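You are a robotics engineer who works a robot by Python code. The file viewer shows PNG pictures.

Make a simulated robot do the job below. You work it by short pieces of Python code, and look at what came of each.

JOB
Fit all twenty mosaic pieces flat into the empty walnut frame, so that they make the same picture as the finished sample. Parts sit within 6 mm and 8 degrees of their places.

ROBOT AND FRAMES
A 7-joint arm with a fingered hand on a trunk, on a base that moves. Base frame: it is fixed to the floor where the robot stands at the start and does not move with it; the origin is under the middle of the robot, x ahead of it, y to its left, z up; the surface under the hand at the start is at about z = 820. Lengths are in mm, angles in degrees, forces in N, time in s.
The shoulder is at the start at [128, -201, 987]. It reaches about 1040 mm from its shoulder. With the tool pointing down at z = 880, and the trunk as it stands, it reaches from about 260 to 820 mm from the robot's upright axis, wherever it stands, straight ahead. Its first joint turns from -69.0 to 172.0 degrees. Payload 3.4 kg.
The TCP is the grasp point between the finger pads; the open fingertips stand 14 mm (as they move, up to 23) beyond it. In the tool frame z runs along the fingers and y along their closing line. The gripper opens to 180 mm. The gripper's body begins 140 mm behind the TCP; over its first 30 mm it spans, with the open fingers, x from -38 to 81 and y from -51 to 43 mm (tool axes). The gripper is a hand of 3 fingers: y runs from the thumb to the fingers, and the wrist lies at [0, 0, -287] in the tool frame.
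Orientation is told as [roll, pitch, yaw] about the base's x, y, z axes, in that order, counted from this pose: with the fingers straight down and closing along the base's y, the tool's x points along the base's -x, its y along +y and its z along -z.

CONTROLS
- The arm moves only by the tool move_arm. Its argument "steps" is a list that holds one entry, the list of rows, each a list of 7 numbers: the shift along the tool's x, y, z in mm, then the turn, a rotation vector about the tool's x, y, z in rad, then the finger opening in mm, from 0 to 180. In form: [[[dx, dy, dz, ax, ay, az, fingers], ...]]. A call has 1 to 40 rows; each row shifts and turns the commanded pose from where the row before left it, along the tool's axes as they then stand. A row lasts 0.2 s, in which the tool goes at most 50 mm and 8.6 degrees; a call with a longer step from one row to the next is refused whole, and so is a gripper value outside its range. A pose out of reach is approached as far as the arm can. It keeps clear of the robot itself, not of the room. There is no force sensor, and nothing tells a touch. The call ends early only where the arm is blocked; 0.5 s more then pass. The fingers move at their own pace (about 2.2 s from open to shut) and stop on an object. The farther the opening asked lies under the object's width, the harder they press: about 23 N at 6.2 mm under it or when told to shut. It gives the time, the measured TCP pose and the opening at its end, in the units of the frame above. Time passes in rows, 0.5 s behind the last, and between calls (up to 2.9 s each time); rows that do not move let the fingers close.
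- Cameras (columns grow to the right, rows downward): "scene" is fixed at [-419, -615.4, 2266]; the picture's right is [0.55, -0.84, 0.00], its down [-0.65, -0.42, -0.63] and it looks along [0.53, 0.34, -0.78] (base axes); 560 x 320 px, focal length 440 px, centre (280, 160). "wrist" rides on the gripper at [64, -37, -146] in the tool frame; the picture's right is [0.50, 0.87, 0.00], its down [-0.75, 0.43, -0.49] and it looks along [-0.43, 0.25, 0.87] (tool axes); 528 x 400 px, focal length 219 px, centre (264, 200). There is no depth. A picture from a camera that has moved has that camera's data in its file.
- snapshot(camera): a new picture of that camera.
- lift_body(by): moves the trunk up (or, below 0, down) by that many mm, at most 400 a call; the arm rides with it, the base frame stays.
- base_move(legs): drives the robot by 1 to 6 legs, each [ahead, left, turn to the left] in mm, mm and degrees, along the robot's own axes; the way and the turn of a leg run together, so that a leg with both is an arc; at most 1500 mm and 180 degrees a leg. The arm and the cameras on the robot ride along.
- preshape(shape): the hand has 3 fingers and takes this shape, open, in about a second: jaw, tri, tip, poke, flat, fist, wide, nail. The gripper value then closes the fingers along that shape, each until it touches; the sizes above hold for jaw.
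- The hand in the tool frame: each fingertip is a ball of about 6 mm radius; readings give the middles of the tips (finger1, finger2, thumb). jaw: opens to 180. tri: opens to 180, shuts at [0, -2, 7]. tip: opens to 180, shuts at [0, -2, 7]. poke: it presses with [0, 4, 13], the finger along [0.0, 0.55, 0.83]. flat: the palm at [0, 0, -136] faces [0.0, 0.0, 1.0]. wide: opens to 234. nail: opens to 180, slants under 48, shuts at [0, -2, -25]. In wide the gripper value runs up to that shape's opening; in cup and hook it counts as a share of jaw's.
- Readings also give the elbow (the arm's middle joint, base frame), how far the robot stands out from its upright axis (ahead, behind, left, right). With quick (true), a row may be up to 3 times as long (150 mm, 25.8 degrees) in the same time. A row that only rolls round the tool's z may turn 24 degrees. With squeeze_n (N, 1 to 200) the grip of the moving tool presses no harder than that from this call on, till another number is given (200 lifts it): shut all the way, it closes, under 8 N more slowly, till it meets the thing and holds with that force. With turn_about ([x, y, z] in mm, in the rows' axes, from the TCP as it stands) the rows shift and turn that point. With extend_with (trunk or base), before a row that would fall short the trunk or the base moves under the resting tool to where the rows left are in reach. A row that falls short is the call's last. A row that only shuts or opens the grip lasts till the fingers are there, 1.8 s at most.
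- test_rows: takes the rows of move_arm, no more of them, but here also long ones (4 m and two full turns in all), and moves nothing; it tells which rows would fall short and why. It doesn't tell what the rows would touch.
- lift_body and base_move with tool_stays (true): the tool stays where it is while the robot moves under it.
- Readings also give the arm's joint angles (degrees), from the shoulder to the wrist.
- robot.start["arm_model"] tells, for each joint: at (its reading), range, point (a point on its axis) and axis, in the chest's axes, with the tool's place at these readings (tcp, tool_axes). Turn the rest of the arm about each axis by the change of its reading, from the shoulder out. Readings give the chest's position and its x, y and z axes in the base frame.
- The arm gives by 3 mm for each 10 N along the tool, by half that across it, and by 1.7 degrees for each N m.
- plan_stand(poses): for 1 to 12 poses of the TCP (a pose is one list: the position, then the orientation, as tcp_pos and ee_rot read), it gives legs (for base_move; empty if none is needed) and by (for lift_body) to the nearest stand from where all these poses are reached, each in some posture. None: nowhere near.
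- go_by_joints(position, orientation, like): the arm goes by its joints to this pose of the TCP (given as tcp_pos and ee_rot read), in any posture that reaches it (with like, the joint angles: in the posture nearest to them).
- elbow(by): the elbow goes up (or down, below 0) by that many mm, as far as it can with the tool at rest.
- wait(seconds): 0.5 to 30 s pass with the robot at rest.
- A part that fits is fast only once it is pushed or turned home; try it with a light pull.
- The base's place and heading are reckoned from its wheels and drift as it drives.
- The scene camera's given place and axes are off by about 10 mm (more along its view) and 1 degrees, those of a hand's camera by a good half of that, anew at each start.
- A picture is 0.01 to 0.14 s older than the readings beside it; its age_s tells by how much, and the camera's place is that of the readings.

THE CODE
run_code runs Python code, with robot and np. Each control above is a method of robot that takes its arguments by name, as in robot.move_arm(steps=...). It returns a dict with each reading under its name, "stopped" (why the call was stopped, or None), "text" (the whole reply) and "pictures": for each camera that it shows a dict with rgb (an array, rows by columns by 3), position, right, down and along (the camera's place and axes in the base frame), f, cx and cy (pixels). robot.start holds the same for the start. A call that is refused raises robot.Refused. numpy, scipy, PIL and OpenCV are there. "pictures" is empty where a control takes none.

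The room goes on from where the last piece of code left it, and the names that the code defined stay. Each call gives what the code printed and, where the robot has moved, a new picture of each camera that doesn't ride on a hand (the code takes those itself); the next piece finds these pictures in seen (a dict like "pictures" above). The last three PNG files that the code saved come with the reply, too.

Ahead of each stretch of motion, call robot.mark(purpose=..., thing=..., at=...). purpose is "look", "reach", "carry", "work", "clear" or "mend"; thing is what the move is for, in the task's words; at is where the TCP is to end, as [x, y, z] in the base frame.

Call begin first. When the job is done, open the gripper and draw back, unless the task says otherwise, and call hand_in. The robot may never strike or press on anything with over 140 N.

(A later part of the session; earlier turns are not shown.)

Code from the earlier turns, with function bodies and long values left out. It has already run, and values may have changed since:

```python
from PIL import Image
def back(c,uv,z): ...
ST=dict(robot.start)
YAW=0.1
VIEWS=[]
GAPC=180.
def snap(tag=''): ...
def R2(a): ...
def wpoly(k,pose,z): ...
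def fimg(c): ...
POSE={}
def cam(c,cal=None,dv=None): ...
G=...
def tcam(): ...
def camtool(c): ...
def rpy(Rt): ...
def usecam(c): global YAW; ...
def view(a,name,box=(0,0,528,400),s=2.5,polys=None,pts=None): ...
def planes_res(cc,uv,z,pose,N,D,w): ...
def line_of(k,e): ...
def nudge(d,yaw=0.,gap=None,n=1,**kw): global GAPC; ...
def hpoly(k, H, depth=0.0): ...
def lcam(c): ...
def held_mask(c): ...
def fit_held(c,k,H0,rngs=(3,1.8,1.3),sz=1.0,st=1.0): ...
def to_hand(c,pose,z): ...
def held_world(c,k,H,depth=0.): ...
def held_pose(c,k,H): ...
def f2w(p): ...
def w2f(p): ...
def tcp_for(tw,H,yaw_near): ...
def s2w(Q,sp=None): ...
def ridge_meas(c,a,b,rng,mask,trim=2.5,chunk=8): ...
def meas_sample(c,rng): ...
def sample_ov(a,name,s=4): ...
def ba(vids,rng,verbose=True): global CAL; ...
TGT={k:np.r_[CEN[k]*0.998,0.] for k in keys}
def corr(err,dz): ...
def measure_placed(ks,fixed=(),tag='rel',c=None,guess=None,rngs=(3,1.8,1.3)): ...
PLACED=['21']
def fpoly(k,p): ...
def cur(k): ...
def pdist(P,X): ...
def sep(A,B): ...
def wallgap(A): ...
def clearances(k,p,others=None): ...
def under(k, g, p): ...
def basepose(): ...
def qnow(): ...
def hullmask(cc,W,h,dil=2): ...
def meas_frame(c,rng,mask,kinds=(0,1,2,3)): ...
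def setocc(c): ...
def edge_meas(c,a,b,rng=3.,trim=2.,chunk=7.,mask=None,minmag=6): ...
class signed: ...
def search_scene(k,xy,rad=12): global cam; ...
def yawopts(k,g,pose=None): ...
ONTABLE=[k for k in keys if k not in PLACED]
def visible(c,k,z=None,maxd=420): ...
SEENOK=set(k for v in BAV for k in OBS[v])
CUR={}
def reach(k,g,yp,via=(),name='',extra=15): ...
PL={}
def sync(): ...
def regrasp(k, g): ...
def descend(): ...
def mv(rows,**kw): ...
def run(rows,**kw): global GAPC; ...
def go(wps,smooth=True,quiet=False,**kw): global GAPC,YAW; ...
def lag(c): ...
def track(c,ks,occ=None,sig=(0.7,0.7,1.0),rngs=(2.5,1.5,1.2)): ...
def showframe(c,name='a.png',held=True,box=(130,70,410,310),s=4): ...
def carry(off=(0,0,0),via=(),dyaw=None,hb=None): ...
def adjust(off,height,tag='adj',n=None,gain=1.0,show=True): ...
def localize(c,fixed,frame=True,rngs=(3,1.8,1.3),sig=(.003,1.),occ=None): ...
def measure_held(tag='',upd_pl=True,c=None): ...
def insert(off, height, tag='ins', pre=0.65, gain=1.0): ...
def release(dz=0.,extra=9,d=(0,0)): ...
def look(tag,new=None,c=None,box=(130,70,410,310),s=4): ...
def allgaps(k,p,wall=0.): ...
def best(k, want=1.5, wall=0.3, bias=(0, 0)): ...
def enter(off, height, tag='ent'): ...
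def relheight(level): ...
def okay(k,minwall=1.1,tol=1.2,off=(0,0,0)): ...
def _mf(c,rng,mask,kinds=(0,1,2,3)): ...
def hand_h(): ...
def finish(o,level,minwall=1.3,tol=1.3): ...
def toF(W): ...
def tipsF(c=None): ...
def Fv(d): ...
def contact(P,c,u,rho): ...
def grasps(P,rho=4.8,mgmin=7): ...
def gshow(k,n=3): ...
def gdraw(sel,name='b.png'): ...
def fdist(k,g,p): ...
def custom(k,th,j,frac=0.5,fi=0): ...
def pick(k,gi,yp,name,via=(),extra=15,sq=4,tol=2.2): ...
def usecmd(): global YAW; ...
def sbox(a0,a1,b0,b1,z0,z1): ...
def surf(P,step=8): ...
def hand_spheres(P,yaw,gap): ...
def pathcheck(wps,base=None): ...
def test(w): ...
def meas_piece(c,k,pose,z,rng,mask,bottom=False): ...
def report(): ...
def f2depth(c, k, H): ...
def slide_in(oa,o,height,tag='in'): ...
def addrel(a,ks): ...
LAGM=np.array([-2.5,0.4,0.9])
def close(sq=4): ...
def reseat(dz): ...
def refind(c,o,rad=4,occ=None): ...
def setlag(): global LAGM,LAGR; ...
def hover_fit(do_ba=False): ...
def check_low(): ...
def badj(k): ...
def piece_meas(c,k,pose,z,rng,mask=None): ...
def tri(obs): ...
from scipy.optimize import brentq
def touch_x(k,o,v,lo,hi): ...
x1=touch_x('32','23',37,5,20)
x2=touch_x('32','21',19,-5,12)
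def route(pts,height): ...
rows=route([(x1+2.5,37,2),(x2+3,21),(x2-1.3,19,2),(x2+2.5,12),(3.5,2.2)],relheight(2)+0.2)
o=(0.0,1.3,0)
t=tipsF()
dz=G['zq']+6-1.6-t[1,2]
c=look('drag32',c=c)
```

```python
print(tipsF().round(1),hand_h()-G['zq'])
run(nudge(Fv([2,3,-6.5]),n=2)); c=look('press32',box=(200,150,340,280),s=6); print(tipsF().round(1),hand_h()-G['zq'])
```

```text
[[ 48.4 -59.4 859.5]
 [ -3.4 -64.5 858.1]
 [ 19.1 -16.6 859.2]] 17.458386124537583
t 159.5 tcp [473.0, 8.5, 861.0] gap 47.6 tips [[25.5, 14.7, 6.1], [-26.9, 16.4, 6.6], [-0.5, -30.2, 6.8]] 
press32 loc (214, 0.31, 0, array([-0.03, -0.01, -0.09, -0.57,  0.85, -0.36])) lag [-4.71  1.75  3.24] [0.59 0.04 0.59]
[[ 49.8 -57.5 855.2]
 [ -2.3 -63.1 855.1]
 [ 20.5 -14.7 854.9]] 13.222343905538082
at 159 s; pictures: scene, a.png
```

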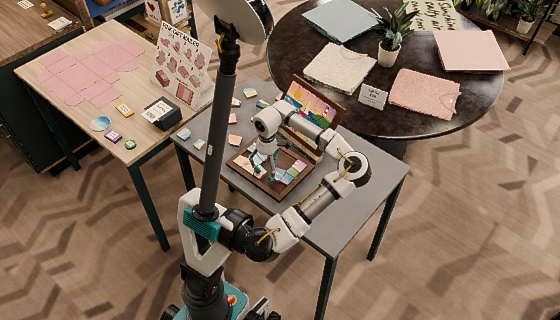

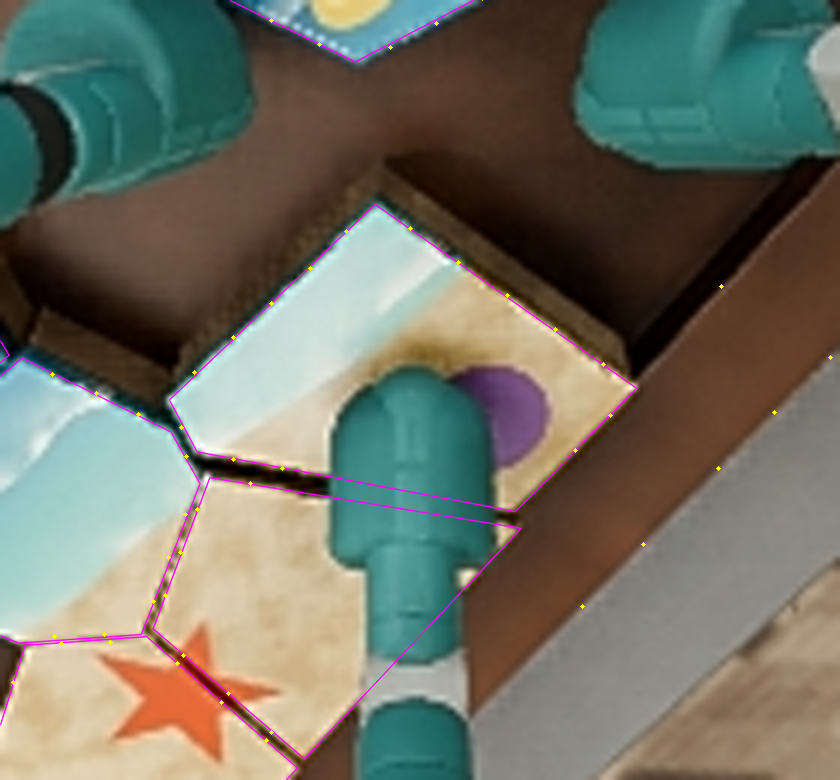

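```python
import inspect
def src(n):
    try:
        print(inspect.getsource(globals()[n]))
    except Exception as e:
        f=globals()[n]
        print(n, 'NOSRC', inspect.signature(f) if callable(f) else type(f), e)
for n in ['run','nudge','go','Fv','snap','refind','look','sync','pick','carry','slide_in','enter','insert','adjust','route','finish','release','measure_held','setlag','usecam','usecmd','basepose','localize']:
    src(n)
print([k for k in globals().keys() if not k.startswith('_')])
```

```text
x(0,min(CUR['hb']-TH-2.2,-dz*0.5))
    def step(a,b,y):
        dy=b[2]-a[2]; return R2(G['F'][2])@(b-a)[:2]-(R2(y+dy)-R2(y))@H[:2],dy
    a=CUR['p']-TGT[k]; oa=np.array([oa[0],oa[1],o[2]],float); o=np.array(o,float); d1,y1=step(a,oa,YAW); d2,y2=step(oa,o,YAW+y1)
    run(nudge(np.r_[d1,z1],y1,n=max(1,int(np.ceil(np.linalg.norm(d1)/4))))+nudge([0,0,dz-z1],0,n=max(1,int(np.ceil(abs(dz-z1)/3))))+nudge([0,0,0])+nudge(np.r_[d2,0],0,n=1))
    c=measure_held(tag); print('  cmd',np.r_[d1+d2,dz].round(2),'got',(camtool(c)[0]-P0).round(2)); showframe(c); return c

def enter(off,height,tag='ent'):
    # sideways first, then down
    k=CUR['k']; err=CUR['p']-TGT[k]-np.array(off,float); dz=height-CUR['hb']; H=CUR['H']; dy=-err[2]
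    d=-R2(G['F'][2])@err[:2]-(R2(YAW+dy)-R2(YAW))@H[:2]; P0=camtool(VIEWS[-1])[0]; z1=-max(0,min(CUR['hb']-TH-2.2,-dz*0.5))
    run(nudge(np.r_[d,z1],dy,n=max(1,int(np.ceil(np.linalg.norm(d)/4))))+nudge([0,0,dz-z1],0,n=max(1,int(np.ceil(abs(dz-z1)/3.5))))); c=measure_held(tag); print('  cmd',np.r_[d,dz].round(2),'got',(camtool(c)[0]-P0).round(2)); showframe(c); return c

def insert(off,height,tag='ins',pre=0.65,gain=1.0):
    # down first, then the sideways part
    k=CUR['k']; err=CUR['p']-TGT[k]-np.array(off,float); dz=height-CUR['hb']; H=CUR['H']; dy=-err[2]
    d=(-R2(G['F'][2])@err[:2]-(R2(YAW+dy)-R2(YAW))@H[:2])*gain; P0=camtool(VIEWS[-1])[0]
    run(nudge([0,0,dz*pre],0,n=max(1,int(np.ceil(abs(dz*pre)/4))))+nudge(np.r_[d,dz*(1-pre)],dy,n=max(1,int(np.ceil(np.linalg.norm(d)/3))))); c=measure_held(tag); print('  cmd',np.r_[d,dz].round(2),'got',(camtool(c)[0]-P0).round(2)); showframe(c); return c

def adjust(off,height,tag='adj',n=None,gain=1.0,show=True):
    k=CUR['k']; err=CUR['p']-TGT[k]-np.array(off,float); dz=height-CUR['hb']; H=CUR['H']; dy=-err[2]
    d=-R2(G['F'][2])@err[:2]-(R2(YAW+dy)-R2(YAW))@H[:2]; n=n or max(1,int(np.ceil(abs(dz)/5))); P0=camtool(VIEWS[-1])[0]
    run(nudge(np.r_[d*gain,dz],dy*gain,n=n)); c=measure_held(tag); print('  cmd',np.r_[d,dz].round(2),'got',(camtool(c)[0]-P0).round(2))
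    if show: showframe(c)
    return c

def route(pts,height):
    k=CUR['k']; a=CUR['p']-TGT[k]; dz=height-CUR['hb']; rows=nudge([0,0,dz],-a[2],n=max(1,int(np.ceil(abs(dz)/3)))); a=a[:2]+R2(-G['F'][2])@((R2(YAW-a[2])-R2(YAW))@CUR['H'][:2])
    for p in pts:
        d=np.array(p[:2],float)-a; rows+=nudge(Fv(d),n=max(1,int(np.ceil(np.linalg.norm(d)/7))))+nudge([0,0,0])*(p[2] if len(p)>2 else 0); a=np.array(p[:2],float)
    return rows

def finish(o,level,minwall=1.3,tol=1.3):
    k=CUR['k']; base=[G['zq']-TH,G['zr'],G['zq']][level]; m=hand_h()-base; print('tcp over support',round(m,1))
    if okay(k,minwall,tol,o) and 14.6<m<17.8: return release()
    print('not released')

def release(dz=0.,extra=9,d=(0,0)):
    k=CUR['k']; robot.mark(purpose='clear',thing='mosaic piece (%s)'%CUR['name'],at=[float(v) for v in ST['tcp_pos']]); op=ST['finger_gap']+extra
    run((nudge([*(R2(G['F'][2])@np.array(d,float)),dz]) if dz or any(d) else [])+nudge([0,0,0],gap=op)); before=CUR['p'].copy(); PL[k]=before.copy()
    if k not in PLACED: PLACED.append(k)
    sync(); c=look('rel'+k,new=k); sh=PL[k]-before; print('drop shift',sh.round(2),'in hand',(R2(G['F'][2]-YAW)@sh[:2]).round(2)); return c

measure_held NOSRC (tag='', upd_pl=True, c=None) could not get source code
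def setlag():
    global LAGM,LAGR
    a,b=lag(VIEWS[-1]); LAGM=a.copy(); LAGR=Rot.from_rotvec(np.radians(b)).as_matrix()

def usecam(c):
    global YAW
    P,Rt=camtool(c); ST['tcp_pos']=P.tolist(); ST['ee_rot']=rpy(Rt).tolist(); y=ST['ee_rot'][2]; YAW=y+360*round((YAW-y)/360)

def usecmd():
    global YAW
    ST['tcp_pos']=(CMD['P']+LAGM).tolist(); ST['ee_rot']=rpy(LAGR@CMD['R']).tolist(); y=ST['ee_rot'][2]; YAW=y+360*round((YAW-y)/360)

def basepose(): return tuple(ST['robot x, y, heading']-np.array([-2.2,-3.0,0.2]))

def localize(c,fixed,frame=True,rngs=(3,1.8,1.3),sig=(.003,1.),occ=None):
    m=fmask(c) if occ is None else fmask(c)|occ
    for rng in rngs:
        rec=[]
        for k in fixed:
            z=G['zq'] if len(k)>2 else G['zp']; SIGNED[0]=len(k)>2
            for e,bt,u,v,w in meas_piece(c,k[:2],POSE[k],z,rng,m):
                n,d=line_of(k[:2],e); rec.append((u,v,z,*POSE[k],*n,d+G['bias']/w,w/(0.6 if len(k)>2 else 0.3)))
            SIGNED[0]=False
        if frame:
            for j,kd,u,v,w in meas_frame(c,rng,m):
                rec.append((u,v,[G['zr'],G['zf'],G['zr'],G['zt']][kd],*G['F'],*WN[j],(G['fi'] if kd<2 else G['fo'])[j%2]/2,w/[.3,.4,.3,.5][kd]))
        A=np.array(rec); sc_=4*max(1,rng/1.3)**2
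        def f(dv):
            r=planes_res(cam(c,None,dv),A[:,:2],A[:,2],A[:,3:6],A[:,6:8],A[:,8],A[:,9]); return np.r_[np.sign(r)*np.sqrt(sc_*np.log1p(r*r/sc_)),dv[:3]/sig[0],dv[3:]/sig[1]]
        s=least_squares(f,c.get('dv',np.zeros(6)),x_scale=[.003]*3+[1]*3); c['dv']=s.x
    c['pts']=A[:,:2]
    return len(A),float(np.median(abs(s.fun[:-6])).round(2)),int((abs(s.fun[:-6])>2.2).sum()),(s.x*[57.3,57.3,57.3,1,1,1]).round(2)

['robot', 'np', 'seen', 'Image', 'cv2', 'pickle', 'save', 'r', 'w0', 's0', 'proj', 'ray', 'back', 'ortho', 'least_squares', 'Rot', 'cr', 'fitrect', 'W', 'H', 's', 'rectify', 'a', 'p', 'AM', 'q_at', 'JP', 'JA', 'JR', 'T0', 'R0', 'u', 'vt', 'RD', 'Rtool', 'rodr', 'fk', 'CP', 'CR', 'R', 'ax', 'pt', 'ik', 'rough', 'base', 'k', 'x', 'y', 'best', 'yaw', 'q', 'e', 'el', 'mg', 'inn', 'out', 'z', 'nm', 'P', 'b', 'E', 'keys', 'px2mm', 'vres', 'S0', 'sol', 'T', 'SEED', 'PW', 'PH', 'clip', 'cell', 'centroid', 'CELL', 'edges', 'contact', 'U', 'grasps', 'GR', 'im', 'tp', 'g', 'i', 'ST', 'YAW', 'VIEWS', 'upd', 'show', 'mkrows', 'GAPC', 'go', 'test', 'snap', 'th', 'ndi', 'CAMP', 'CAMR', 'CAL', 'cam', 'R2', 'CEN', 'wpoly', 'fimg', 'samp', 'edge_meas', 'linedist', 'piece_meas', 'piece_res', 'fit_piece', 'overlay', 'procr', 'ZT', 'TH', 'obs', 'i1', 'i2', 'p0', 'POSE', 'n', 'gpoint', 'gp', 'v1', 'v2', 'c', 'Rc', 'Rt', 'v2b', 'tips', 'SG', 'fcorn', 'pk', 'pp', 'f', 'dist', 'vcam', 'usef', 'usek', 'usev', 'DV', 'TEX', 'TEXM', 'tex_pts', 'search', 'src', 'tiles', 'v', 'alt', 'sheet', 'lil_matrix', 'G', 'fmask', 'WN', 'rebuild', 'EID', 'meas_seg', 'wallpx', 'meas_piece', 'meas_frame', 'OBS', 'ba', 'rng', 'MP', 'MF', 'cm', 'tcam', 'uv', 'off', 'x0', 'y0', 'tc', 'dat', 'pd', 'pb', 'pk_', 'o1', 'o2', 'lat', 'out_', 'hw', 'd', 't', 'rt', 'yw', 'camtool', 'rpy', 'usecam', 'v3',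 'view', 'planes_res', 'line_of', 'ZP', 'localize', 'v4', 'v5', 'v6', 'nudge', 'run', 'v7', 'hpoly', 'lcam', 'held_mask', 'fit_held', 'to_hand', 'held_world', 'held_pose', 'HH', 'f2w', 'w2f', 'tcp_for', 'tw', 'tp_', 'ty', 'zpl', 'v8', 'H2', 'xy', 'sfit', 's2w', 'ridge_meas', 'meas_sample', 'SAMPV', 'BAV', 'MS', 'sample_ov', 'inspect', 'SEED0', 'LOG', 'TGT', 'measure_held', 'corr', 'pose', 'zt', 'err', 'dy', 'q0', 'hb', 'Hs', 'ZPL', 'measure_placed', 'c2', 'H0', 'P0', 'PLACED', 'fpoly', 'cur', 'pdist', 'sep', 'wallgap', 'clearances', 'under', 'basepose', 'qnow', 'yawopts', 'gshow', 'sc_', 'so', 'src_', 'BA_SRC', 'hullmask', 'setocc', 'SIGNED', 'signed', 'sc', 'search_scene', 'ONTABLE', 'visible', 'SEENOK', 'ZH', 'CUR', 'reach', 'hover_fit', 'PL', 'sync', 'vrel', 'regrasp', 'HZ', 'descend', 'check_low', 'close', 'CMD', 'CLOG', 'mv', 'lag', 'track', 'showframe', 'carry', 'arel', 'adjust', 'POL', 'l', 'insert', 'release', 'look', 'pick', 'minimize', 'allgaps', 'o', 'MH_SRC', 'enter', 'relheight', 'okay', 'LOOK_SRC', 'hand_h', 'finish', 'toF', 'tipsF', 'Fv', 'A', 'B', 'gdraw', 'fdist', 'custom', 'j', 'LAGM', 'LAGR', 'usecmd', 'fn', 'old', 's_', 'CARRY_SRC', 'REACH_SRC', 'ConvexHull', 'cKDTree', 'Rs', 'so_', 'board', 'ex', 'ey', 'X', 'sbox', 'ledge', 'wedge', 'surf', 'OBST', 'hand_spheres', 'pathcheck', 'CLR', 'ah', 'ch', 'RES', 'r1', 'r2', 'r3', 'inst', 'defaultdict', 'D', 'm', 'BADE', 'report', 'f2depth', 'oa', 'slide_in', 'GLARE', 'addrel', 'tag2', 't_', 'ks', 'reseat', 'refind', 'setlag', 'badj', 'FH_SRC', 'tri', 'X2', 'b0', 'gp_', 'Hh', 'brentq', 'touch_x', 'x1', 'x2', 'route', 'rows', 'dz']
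at 159 s; pictures: none, as the robot has not moved
```

```python
print(ST['tcp_pos'],YAW,GAPC,tipsF().round(1))
run(nudge(Fv([-3,-4.5]),n=2))
c=snap('drag32'); c['dv']=VIEWS[-2]['dv'].copy()
c=look('drag32',c=c); refind(c,'32',4); print(tipsF().round(1)); print(clearances('22',TGT['22']))
```

```text
[473.0, 8.5, 861.0] 86.5 47.7 [[ 49.8 -57.5 855.2]
 [ -2.3 -63.1 855.1]
 [ 20.5 -14.7 854.9]]
t 160.6 tcp [469.4, 12.0, 860.4] gap 45.1 tips [[25.5, 14.7, 6.1], [-23.1, 13.2, 7.5], [-0.5, -30.2, 6.8]] 
drag32 loc (214, 0.23, 0, array([ 0.05, -0.14,  0.01, -1.43,  1.25,  1.22])) lag [-3.58  2.34  3.56] [ 0.52 -0.02  0.49]
   04 off [-1.02 -0.6   0.53] change [ 0.5  0.  -1. ] (4, 1) 0.1 NOT USED
refound 32 [ 1.87  2.01 -1.85] [1.   0.77]
[[ 46.  -60.9 855.4]
 [ -2.6 -63.  854.4]
 [ 16.8 -18.1 855.2]]
{'21': 1.92, '11': 2.13, '23': 1.69, '32': -1.66}
at 161 s; pictures: scene, a.png
```

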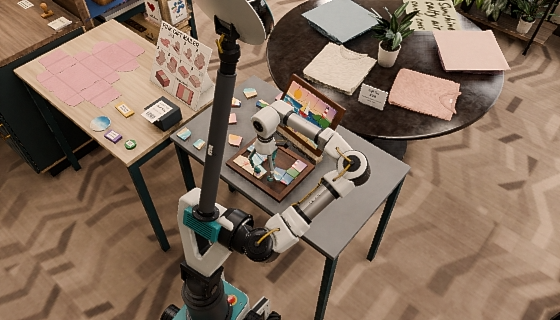

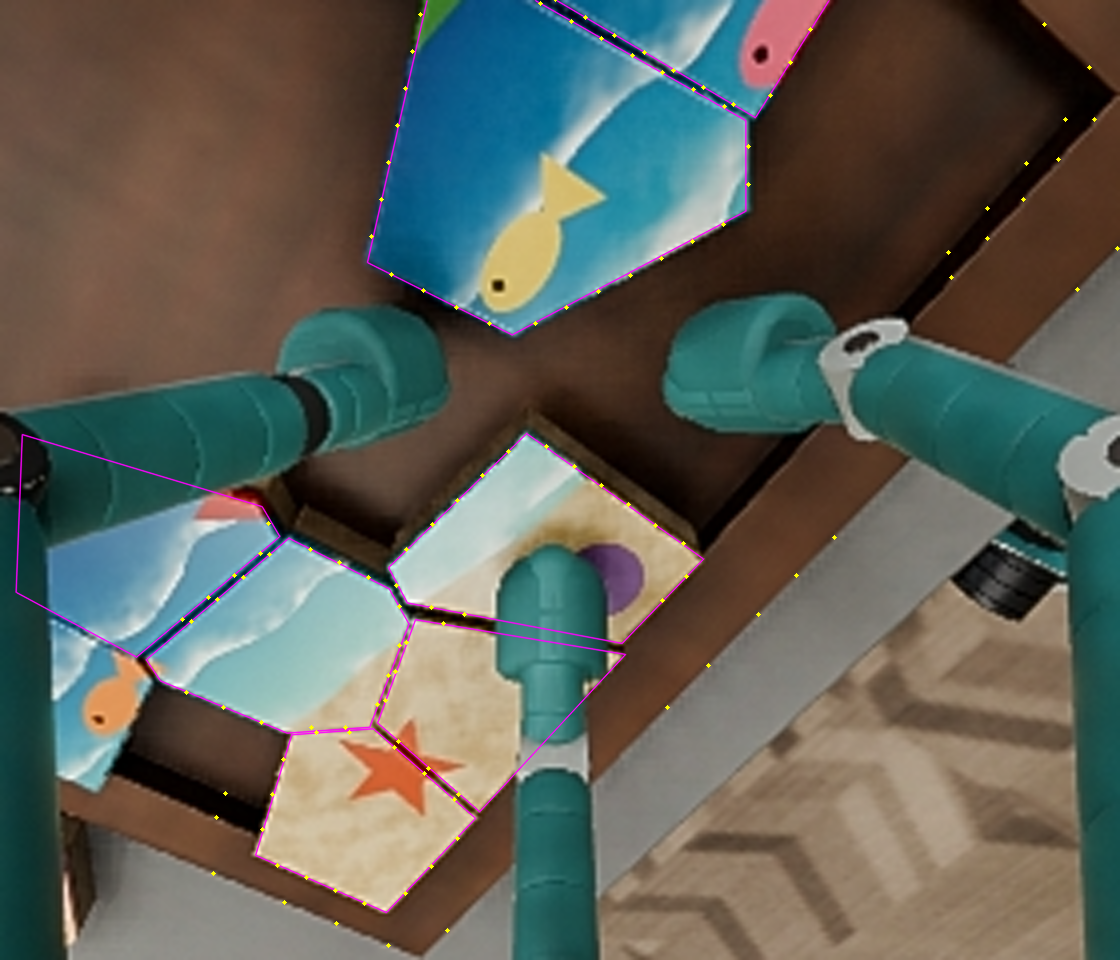

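```python
run(nudge(Fv([0,-1.5,0.4]),n=1),squeeze_n=20)
c=snap('drag32'); c['dv']=VIEWS[-2]['dv'].copy()
c=look('drag32',c=c); refind(c,'32',4); print(tipsF().round(1)); print(clearances('22',TGT['22']))
```

```text
t 161.4 tcp [470.7, 11.7, 863.1] gap 47.2 tips [[25.5, 14.7, 6.1], [-26.7, 15.1, 7.0], [-0.5, -30.2, 6.8]] 
drag32 loc (213, 0.24, 0, array([ 0.02, -0.2 ,  0.02,  0.01, -0.44, -0.12])) lag [-3.3   1.58  3.3 ] [ 0.52 -0.06  0.45]
   04 off [-0.77 -0.6  -0.13] change [ 0.8  0.  -1.7] (4, 1) 0.19 NOT USED
refound 32 [ 1.75  1.96 -2.01] [1.  0.8]
[[ 46.7 -62.1 855.6]
 [ -5.3 -66.3 855. ]
 [ 17.5 -19.2 855.3]]
{'21': 1.94, '11': 2.13, '23': 1.67, '32': -1.66}
at 161 s; pictures: scene, a.png
```

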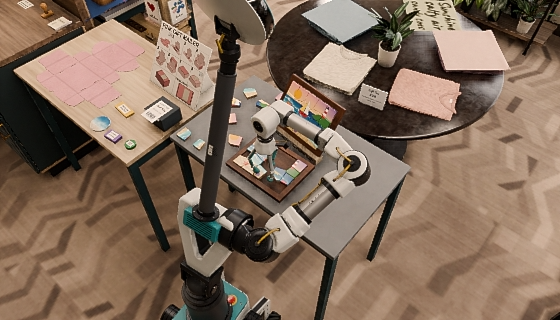

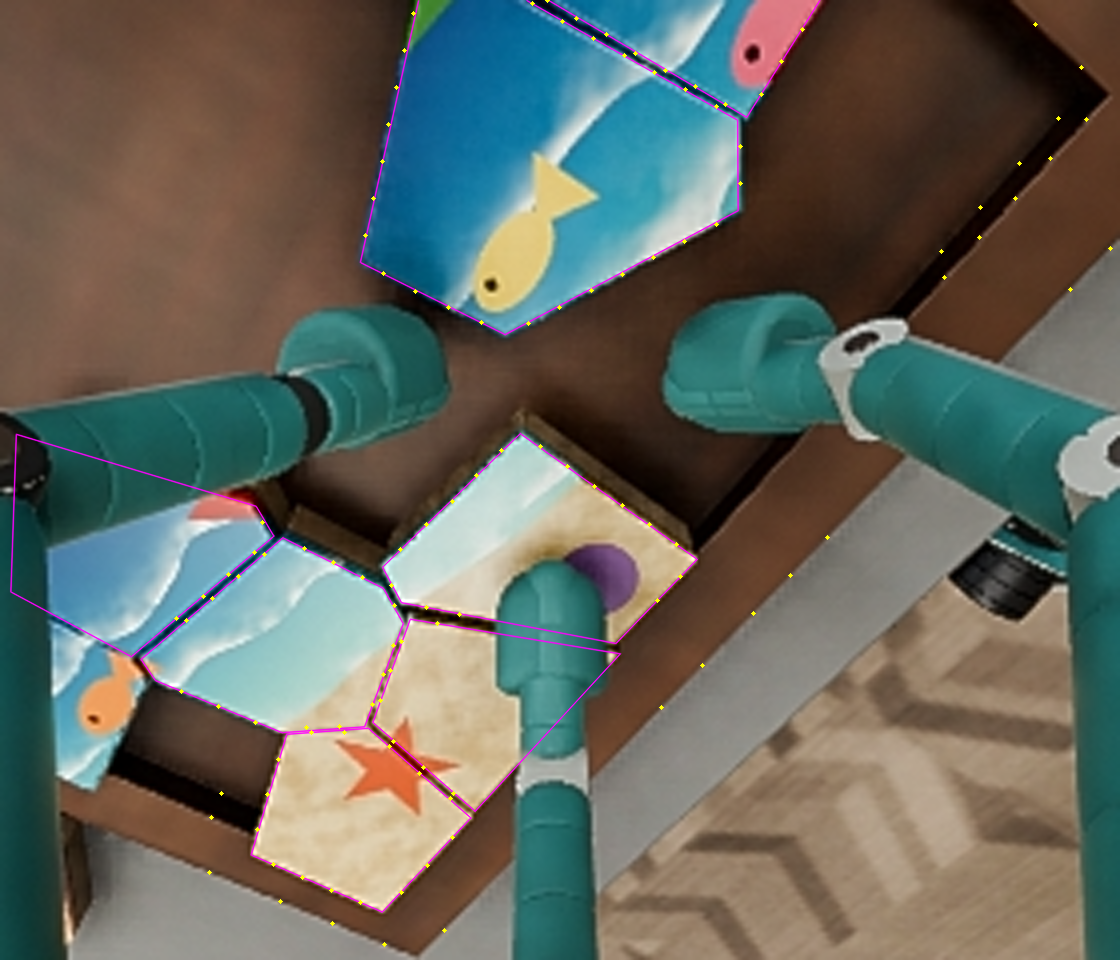

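```python
for k in ['32','22','21','23','11','31']:
    print(k,fpoly(k,PL[k] if k in PLACED else TGT[k]).round(1).tolist())
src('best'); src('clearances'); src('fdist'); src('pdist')
print(best('22',(0,0,0)))
print(wallgap(fpoly('32',PL['32'])).round(2), clearances('32',PL['32']))
print(toF(camtool(VIEWS[-1])[0][None]),YAW)
```

```text
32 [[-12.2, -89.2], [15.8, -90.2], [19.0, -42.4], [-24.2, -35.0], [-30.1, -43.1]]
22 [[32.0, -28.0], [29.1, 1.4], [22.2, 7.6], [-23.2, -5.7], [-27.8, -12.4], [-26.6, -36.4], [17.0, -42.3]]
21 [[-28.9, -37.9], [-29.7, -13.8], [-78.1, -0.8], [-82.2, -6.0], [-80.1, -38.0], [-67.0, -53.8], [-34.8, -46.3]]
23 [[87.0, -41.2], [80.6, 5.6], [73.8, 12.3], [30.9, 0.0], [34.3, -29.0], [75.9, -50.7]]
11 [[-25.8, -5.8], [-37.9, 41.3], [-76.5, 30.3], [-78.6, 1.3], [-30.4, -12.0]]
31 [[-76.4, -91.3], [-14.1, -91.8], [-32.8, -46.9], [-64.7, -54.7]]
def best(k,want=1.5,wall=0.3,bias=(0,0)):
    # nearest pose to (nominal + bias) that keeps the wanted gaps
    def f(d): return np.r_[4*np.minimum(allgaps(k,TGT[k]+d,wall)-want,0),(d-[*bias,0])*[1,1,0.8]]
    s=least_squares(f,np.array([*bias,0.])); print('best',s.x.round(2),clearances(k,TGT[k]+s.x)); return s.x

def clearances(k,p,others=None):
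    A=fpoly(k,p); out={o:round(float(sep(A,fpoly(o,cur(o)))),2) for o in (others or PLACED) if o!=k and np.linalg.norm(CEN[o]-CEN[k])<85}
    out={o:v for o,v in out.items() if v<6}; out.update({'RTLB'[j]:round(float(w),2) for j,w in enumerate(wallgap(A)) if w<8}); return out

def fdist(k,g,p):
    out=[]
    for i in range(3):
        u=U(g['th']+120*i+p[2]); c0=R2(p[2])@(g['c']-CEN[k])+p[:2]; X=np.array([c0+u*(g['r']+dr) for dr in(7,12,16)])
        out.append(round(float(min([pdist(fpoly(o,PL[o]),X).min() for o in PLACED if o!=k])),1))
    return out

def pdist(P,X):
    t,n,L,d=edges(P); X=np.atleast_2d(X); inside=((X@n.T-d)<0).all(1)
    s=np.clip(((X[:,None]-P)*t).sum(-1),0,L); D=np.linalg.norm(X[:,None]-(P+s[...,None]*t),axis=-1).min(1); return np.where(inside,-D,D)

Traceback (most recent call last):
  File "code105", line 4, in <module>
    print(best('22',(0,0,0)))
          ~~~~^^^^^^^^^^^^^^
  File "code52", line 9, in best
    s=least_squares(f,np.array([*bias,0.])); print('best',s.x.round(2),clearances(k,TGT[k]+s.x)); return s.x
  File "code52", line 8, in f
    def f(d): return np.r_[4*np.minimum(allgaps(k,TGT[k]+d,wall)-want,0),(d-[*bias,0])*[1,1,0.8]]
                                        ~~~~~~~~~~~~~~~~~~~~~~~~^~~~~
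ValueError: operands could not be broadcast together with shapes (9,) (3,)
at 161 s; pictures: none, as the robot has not moved
```

```python
print(LAGM)
usecam(VIEWS[-1]); P=np.array(ST['tcp_pos'])
E=fpoly('32',PL['32'])[[3,2]]; En=fpoly('32',TGT['32'])[[3,2]]; te=(En[1]-En[0])/np.linalg.norm(En[1]-En[0]); ne=np.array([-te[1],te[0]]); mid=E.mean(0)+te*1.5
yw=G['F'][2]+np.degrees(np.arctan2(te[1],te[0]))+180; print(yw)
gap=16; rr=gap/2+6
ctr=mid+ne*(rr/2+6+5); w=f2w(ctr)[:2]
robot.mark(purpose='mend',thing='mosaic piece (sand with purple shell)',at=[float(w[0]),float(w[1]),852.])
go([(P[0],P[1],P[2]+5,YAW,44,8),(*w,P[2]+5,yw,gap,12),(*w,P[2]+4,yw,gap,3),(*w,852.5,yw,gap,7)],squeeze_n=4)
c=look('dip'); T=tipsF(); print(T.round(1),((T[:,:2]-E[0])@ne).round(1),((T[:,:2]-En[0])@ne).round(1))
```

```text
[-1.92  0.34  0.69]
74.73862723475158
rows 7 err [-0.4 -2.  -4.2] 0.2 t 163.5 gap 15.9 q [138.2, 23.3, -99.2, 103.9, -65.8, 86.7, 92.9]
dip loc (205, 0.33, 1, array([ 0.06, -0.11,  0.07, -0.29, -0.71,  0.46])) lag [-3.35  0.76 -0.42] [ 0.17 -0.1   0.66]
   30 off [-0.36  0.23 -1.78] change [ 0.1  0.1 -0.9] (6, 3) 0.13 NOT USED
   14 off [ 0.54 -0.67  0.47] change [-0.1  0.1  0.5] (21, 4) 0.24 
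   10 off [-1.68  0.77  0.04] change [-0.6  0.1  0.1] (7, 3) 0.05 NOT USED
[[ 14.5 -29.1 840.4]
 [-11.8 -26.1 841.4]
 [  3.9  -6.7 841.1]] [11.1 10.6 31.8] [14.1 13.6 34.8]
at 163 s; pictures: scene, a.png
```

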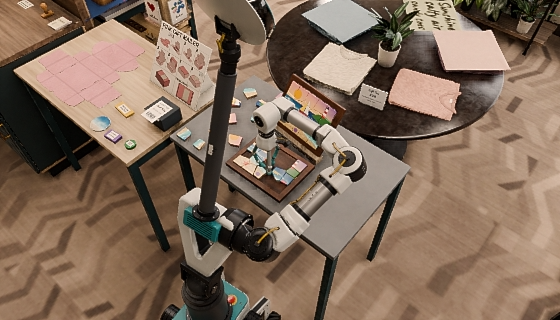

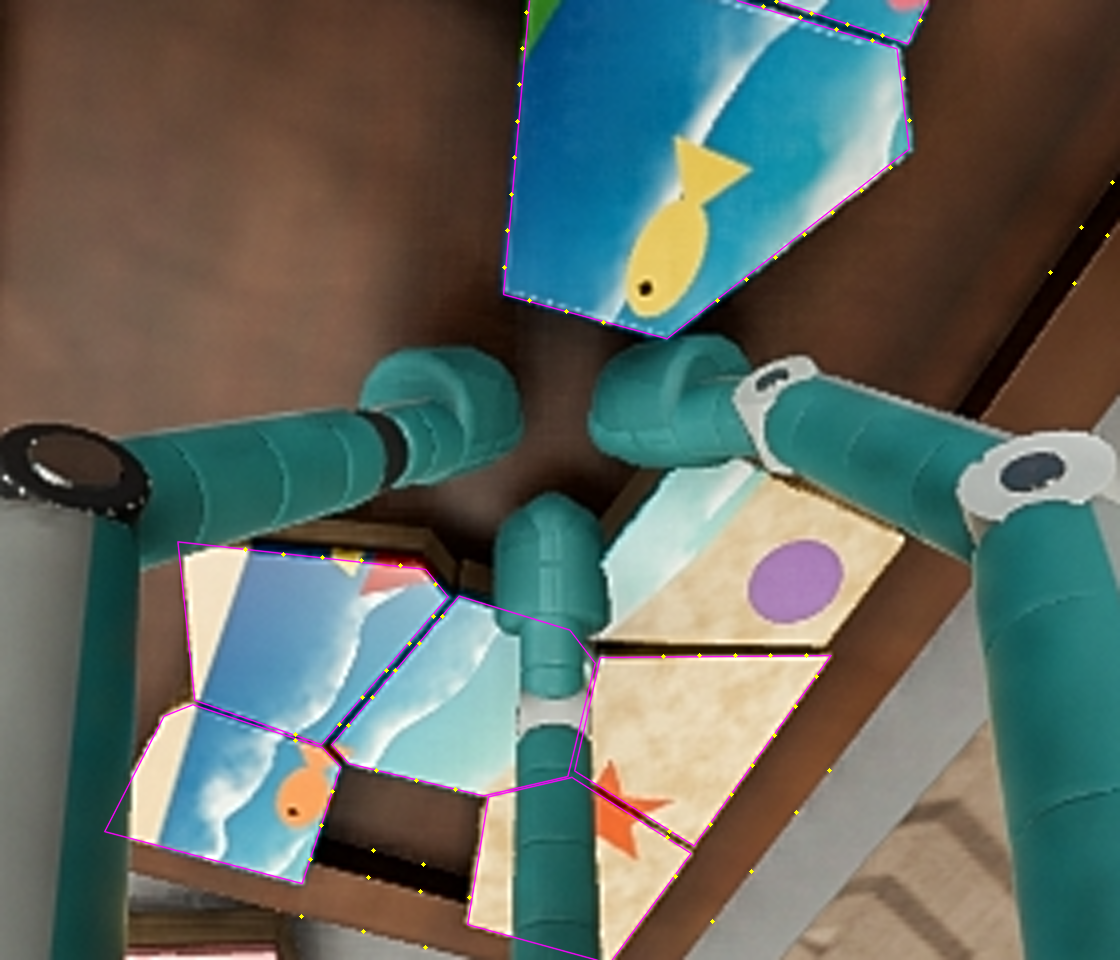

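```python
d=-ne*6.8-te*1.0
run(nudge(Fv([*(d*0.3),3]))+nudge(Fv([*(d*0.7),0]),n=2))
c=look('push'); refind(c,'32',4); T=tipsF(); print(T.round(1),((T[:,:2]-En[0])@ne).round(1)); print(clearances('22',TGT['22']),clearances('32',PL['32']))
```

```text
t 164.4 tcp [494.6, 29.3, 852.1] gap 15.9 tips [[12.5, 6.7, 7.1], [-13.5, 7.0, 7.1], [-0.4, -14.2, 7.5]] 
push loc (195, 0.36, 1, array([ 0.01, -0.09, -0.06,  0.25,  0.53,  1.17])) lag [-2.85  1.54  0.1 ] [ 0.2  -0.2   0.64]
   10 off [-1.72  0.75  0.06] change [-0.7  0.1  0.2] (5, 2) 0.04 NOT USED
refound 32 [ 1.52 -0.08 -1.01] [0.83 0.93]
[[ 11.1 -35.3 845. ]
 [-14.7 -32.2 844.9]
 [  1.1 -12.9 844.7]] [ 7.5  7.1 28.3]
{'21': 1.99, '11': 2.17, '23': 1.49, '32': 0.82} {'21': 2.96, '31': 2.38, 'B': 0.97}
at 164 s; pictures: scene, a.png
```

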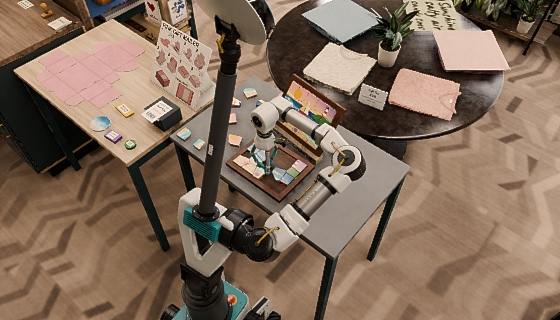

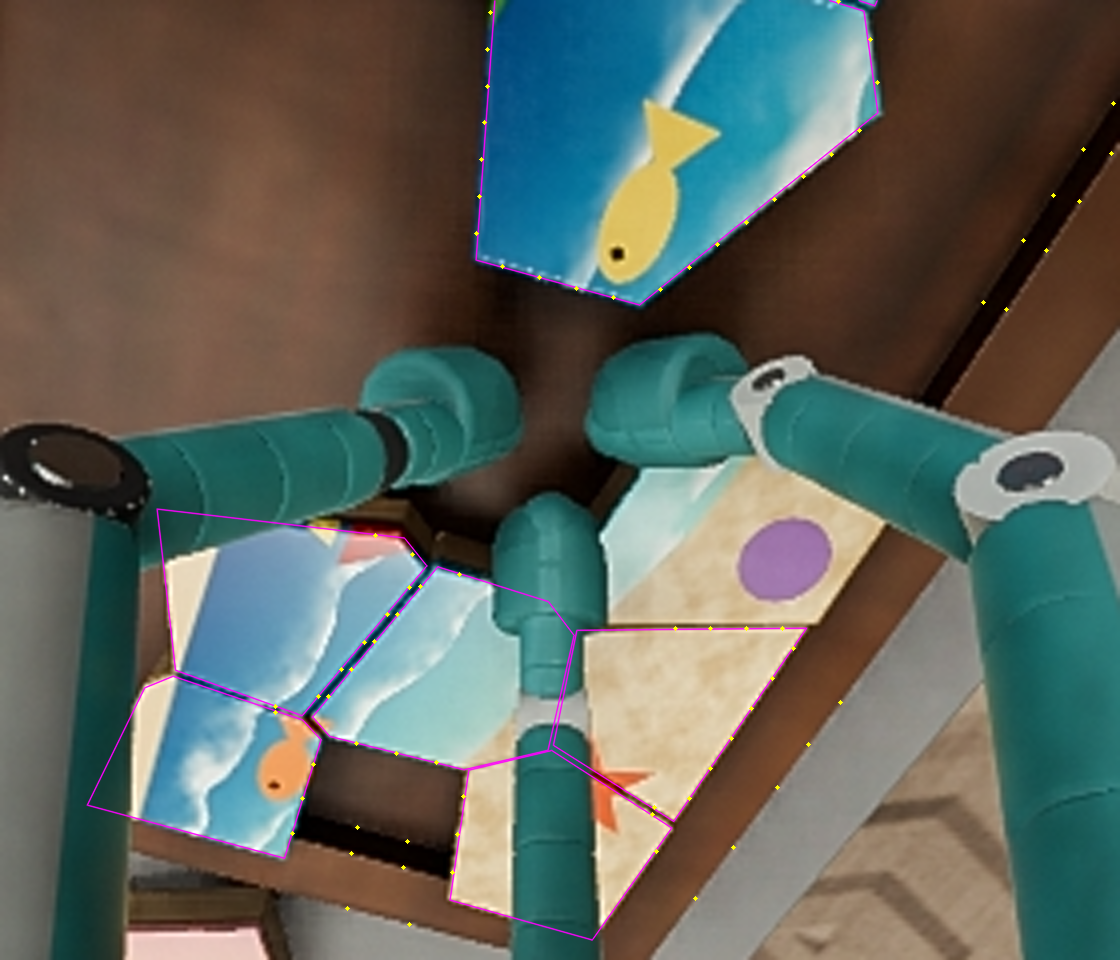

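```python
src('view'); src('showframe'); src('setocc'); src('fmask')
cc=cam(c); 
view(len(VIEWS)-1,'a.png',box=(250,170,370,260),s=9,polys=[np.c_[wpoly('32',f2w(PL['32']))[:,:2],np.full(5,G['zq'])]])
```

```text
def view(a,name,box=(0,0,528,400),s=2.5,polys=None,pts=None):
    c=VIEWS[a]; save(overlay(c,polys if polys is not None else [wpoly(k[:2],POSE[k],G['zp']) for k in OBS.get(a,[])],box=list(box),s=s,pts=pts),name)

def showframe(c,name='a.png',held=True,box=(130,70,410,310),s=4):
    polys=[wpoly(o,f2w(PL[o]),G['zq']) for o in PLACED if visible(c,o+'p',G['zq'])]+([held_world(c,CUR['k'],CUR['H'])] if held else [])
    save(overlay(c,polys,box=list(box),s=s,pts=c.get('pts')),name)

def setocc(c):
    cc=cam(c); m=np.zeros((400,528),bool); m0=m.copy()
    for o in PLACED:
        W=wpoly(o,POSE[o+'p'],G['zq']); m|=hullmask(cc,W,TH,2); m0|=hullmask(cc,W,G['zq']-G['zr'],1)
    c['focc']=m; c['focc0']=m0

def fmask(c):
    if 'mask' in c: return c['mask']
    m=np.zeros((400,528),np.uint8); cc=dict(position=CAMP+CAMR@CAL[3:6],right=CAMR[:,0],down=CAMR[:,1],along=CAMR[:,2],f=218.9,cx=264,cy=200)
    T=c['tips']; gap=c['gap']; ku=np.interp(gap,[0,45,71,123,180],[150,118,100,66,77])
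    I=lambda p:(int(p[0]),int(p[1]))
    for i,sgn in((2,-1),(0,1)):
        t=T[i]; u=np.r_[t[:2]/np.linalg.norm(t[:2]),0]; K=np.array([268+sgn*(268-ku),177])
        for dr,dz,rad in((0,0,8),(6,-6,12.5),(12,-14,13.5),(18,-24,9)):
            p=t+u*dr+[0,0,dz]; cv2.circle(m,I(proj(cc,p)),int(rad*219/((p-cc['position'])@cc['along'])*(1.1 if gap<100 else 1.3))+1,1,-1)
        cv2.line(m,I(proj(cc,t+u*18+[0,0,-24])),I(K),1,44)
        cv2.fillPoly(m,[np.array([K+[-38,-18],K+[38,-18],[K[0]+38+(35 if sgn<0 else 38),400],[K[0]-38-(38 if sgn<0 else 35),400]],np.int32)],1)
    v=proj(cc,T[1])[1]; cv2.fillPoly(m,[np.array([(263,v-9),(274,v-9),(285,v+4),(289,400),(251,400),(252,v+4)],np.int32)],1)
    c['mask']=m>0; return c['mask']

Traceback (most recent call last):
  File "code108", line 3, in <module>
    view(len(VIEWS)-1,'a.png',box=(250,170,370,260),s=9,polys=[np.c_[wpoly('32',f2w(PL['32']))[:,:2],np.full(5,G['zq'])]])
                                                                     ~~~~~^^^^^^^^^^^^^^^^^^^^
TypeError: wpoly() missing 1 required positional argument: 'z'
at 164 s; pictures: none, as the robot has not moved
```

```python
view(len(VIEWS)-1,'a.png',box=(250,170,370,260),s=9,polys=[wpoly('32',f2w(PL['32']),G['zq'])])
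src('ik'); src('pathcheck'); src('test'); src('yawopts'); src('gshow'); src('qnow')
print({k:POSE[k].round(0).tolist() for k in ONTABLE if k in POSE}, ONTABLE, SEENOK)
print(ST)
```

```text
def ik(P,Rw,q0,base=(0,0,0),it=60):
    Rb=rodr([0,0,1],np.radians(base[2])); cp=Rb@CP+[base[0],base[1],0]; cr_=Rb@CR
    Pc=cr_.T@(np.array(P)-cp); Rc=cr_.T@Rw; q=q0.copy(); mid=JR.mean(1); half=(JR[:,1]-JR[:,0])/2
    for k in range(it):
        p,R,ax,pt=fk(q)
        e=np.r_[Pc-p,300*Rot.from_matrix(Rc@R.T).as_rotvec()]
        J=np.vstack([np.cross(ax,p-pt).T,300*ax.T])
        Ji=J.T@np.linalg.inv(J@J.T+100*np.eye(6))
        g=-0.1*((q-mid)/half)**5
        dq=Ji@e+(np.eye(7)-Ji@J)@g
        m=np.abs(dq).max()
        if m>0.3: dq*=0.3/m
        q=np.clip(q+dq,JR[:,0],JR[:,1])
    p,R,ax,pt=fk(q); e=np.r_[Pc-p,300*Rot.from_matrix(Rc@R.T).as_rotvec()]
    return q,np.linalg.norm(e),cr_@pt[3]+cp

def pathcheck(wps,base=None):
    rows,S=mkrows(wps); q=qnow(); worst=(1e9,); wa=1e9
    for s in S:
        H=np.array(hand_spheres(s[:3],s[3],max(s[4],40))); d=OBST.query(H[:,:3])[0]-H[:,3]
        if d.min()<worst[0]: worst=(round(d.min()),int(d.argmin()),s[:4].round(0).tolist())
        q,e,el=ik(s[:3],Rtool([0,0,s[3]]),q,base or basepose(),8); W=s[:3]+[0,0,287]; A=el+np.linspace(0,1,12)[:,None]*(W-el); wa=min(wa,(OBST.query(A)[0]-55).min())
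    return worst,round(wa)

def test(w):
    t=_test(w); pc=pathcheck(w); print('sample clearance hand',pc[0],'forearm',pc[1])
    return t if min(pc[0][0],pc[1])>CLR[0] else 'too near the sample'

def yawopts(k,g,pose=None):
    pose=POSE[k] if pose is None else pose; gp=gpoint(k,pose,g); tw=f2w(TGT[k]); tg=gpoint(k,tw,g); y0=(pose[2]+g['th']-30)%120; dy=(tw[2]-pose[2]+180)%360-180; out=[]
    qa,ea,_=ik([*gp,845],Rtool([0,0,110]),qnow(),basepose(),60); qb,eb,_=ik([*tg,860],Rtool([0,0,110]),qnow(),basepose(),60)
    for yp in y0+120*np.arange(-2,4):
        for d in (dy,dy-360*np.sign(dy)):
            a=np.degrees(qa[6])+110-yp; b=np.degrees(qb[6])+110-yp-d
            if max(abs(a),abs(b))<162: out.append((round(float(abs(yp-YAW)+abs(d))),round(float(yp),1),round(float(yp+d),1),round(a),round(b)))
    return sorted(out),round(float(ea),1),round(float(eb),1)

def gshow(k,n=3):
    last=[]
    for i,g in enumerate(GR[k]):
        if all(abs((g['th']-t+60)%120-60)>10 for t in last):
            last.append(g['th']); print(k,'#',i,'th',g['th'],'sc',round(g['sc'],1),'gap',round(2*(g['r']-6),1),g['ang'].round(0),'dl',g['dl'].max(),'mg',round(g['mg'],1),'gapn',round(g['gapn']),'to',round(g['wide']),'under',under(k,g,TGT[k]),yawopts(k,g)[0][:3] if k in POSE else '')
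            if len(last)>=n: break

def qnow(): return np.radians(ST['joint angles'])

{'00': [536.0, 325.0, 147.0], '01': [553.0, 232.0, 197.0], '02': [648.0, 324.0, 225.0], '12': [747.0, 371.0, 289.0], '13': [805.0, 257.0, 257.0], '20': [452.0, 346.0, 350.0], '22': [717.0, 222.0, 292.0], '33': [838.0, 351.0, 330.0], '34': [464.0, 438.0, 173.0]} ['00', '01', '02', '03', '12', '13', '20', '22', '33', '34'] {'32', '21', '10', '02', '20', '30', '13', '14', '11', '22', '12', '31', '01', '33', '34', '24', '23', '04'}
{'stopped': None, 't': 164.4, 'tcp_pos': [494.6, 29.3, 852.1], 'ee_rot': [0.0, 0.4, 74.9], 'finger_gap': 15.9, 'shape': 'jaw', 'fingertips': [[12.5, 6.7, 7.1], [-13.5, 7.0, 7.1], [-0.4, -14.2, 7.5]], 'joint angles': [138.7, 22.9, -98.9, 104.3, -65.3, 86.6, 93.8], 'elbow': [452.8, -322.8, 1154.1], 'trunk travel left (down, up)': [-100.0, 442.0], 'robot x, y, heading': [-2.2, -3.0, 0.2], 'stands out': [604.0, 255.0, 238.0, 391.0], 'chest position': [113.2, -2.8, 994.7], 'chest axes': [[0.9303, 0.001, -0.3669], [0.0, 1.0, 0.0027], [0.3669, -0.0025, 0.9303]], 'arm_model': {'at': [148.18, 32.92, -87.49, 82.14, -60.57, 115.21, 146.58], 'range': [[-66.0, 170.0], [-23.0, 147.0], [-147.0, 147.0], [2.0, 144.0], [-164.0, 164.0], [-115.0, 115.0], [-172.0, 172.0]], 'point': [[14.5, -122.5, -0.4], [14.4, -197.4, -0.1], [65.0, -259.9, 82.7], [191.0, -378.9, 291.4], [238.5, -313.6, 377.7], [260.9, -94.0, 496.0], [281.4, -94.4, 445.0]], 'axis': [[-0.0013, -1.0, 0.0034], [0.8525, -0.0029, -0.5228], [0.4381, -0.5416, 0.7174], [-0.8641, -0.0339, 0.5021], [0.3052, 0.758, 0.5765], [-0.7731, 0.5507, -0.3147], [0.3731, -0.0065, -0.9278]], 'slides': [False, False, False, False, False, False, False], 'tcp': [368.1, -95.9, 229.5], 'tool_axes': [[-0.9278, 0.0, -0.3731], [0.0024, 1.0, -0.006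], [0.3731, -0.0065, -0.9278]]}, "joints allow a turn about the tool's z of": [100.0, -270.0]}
at 164 s; pictures: a.png
```

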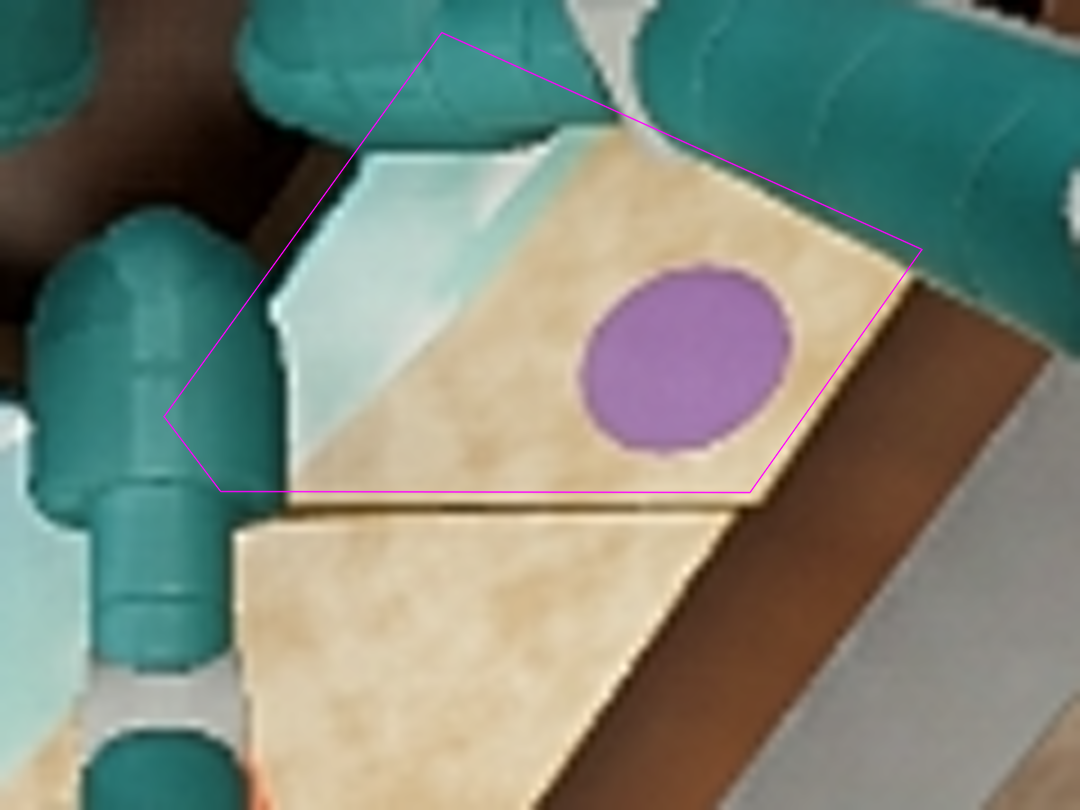

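```python
PL['32']=TGT['32']+np.array([0.8,-1.2,-0.5]); sync()
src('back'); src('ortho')
sc=seen['scene']
im=Image.fromarray(sc['rgb']).crop((90,60,330,320)).resize((1200,1300),Image.BICUBIC); im.save('a.png')
for nm,uv,z in [('tbl FL corner',(171,135),822),('tbl FL foot',(194,188),0),('other corner',(127,165),760),('other foot',(165,250),0),('tbl FR corner',(331,256),822)]:
    print(nm,back(sc,np.array(uv,float),z).round(0))
```

```text
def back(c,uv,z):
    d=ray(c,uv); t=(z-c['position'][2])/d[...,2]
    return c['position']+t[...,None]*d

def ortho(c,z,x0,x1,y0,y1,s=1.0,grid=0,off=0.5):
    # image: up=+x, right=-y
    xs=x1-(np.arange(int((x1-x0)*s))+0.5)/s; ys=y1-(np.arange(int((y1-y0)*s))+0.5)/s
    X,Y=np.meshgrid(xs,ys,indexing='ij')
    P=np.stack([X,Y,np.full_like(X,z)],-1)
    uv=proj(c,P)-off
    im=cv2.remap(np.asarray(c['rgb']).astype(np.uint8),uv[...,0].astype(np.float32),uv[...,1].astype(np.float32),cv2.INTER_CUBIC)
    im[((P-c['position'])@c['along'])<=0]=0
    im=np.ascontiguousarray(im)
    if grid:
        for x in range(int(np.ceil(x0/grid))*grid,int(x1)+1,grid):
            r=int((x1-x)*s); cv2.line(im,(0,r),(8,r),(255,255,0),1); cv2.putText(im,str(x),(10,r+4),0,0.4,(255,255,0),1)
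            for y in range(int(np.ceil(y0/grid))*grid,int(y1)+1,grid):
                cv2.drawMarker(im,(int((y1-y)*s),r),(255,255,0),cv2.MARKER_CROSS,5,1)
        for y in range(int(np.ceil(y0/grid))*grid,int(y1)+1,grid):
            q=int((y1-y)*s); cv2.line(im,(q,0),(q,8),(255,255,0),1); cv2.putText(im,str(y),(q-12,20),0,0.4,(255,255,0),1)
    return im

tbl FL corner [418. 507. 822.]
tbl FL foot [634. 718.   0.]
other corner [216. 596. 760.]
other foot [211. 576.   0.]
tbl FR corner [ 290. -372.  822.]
at 164 s; pictures: a.png
```

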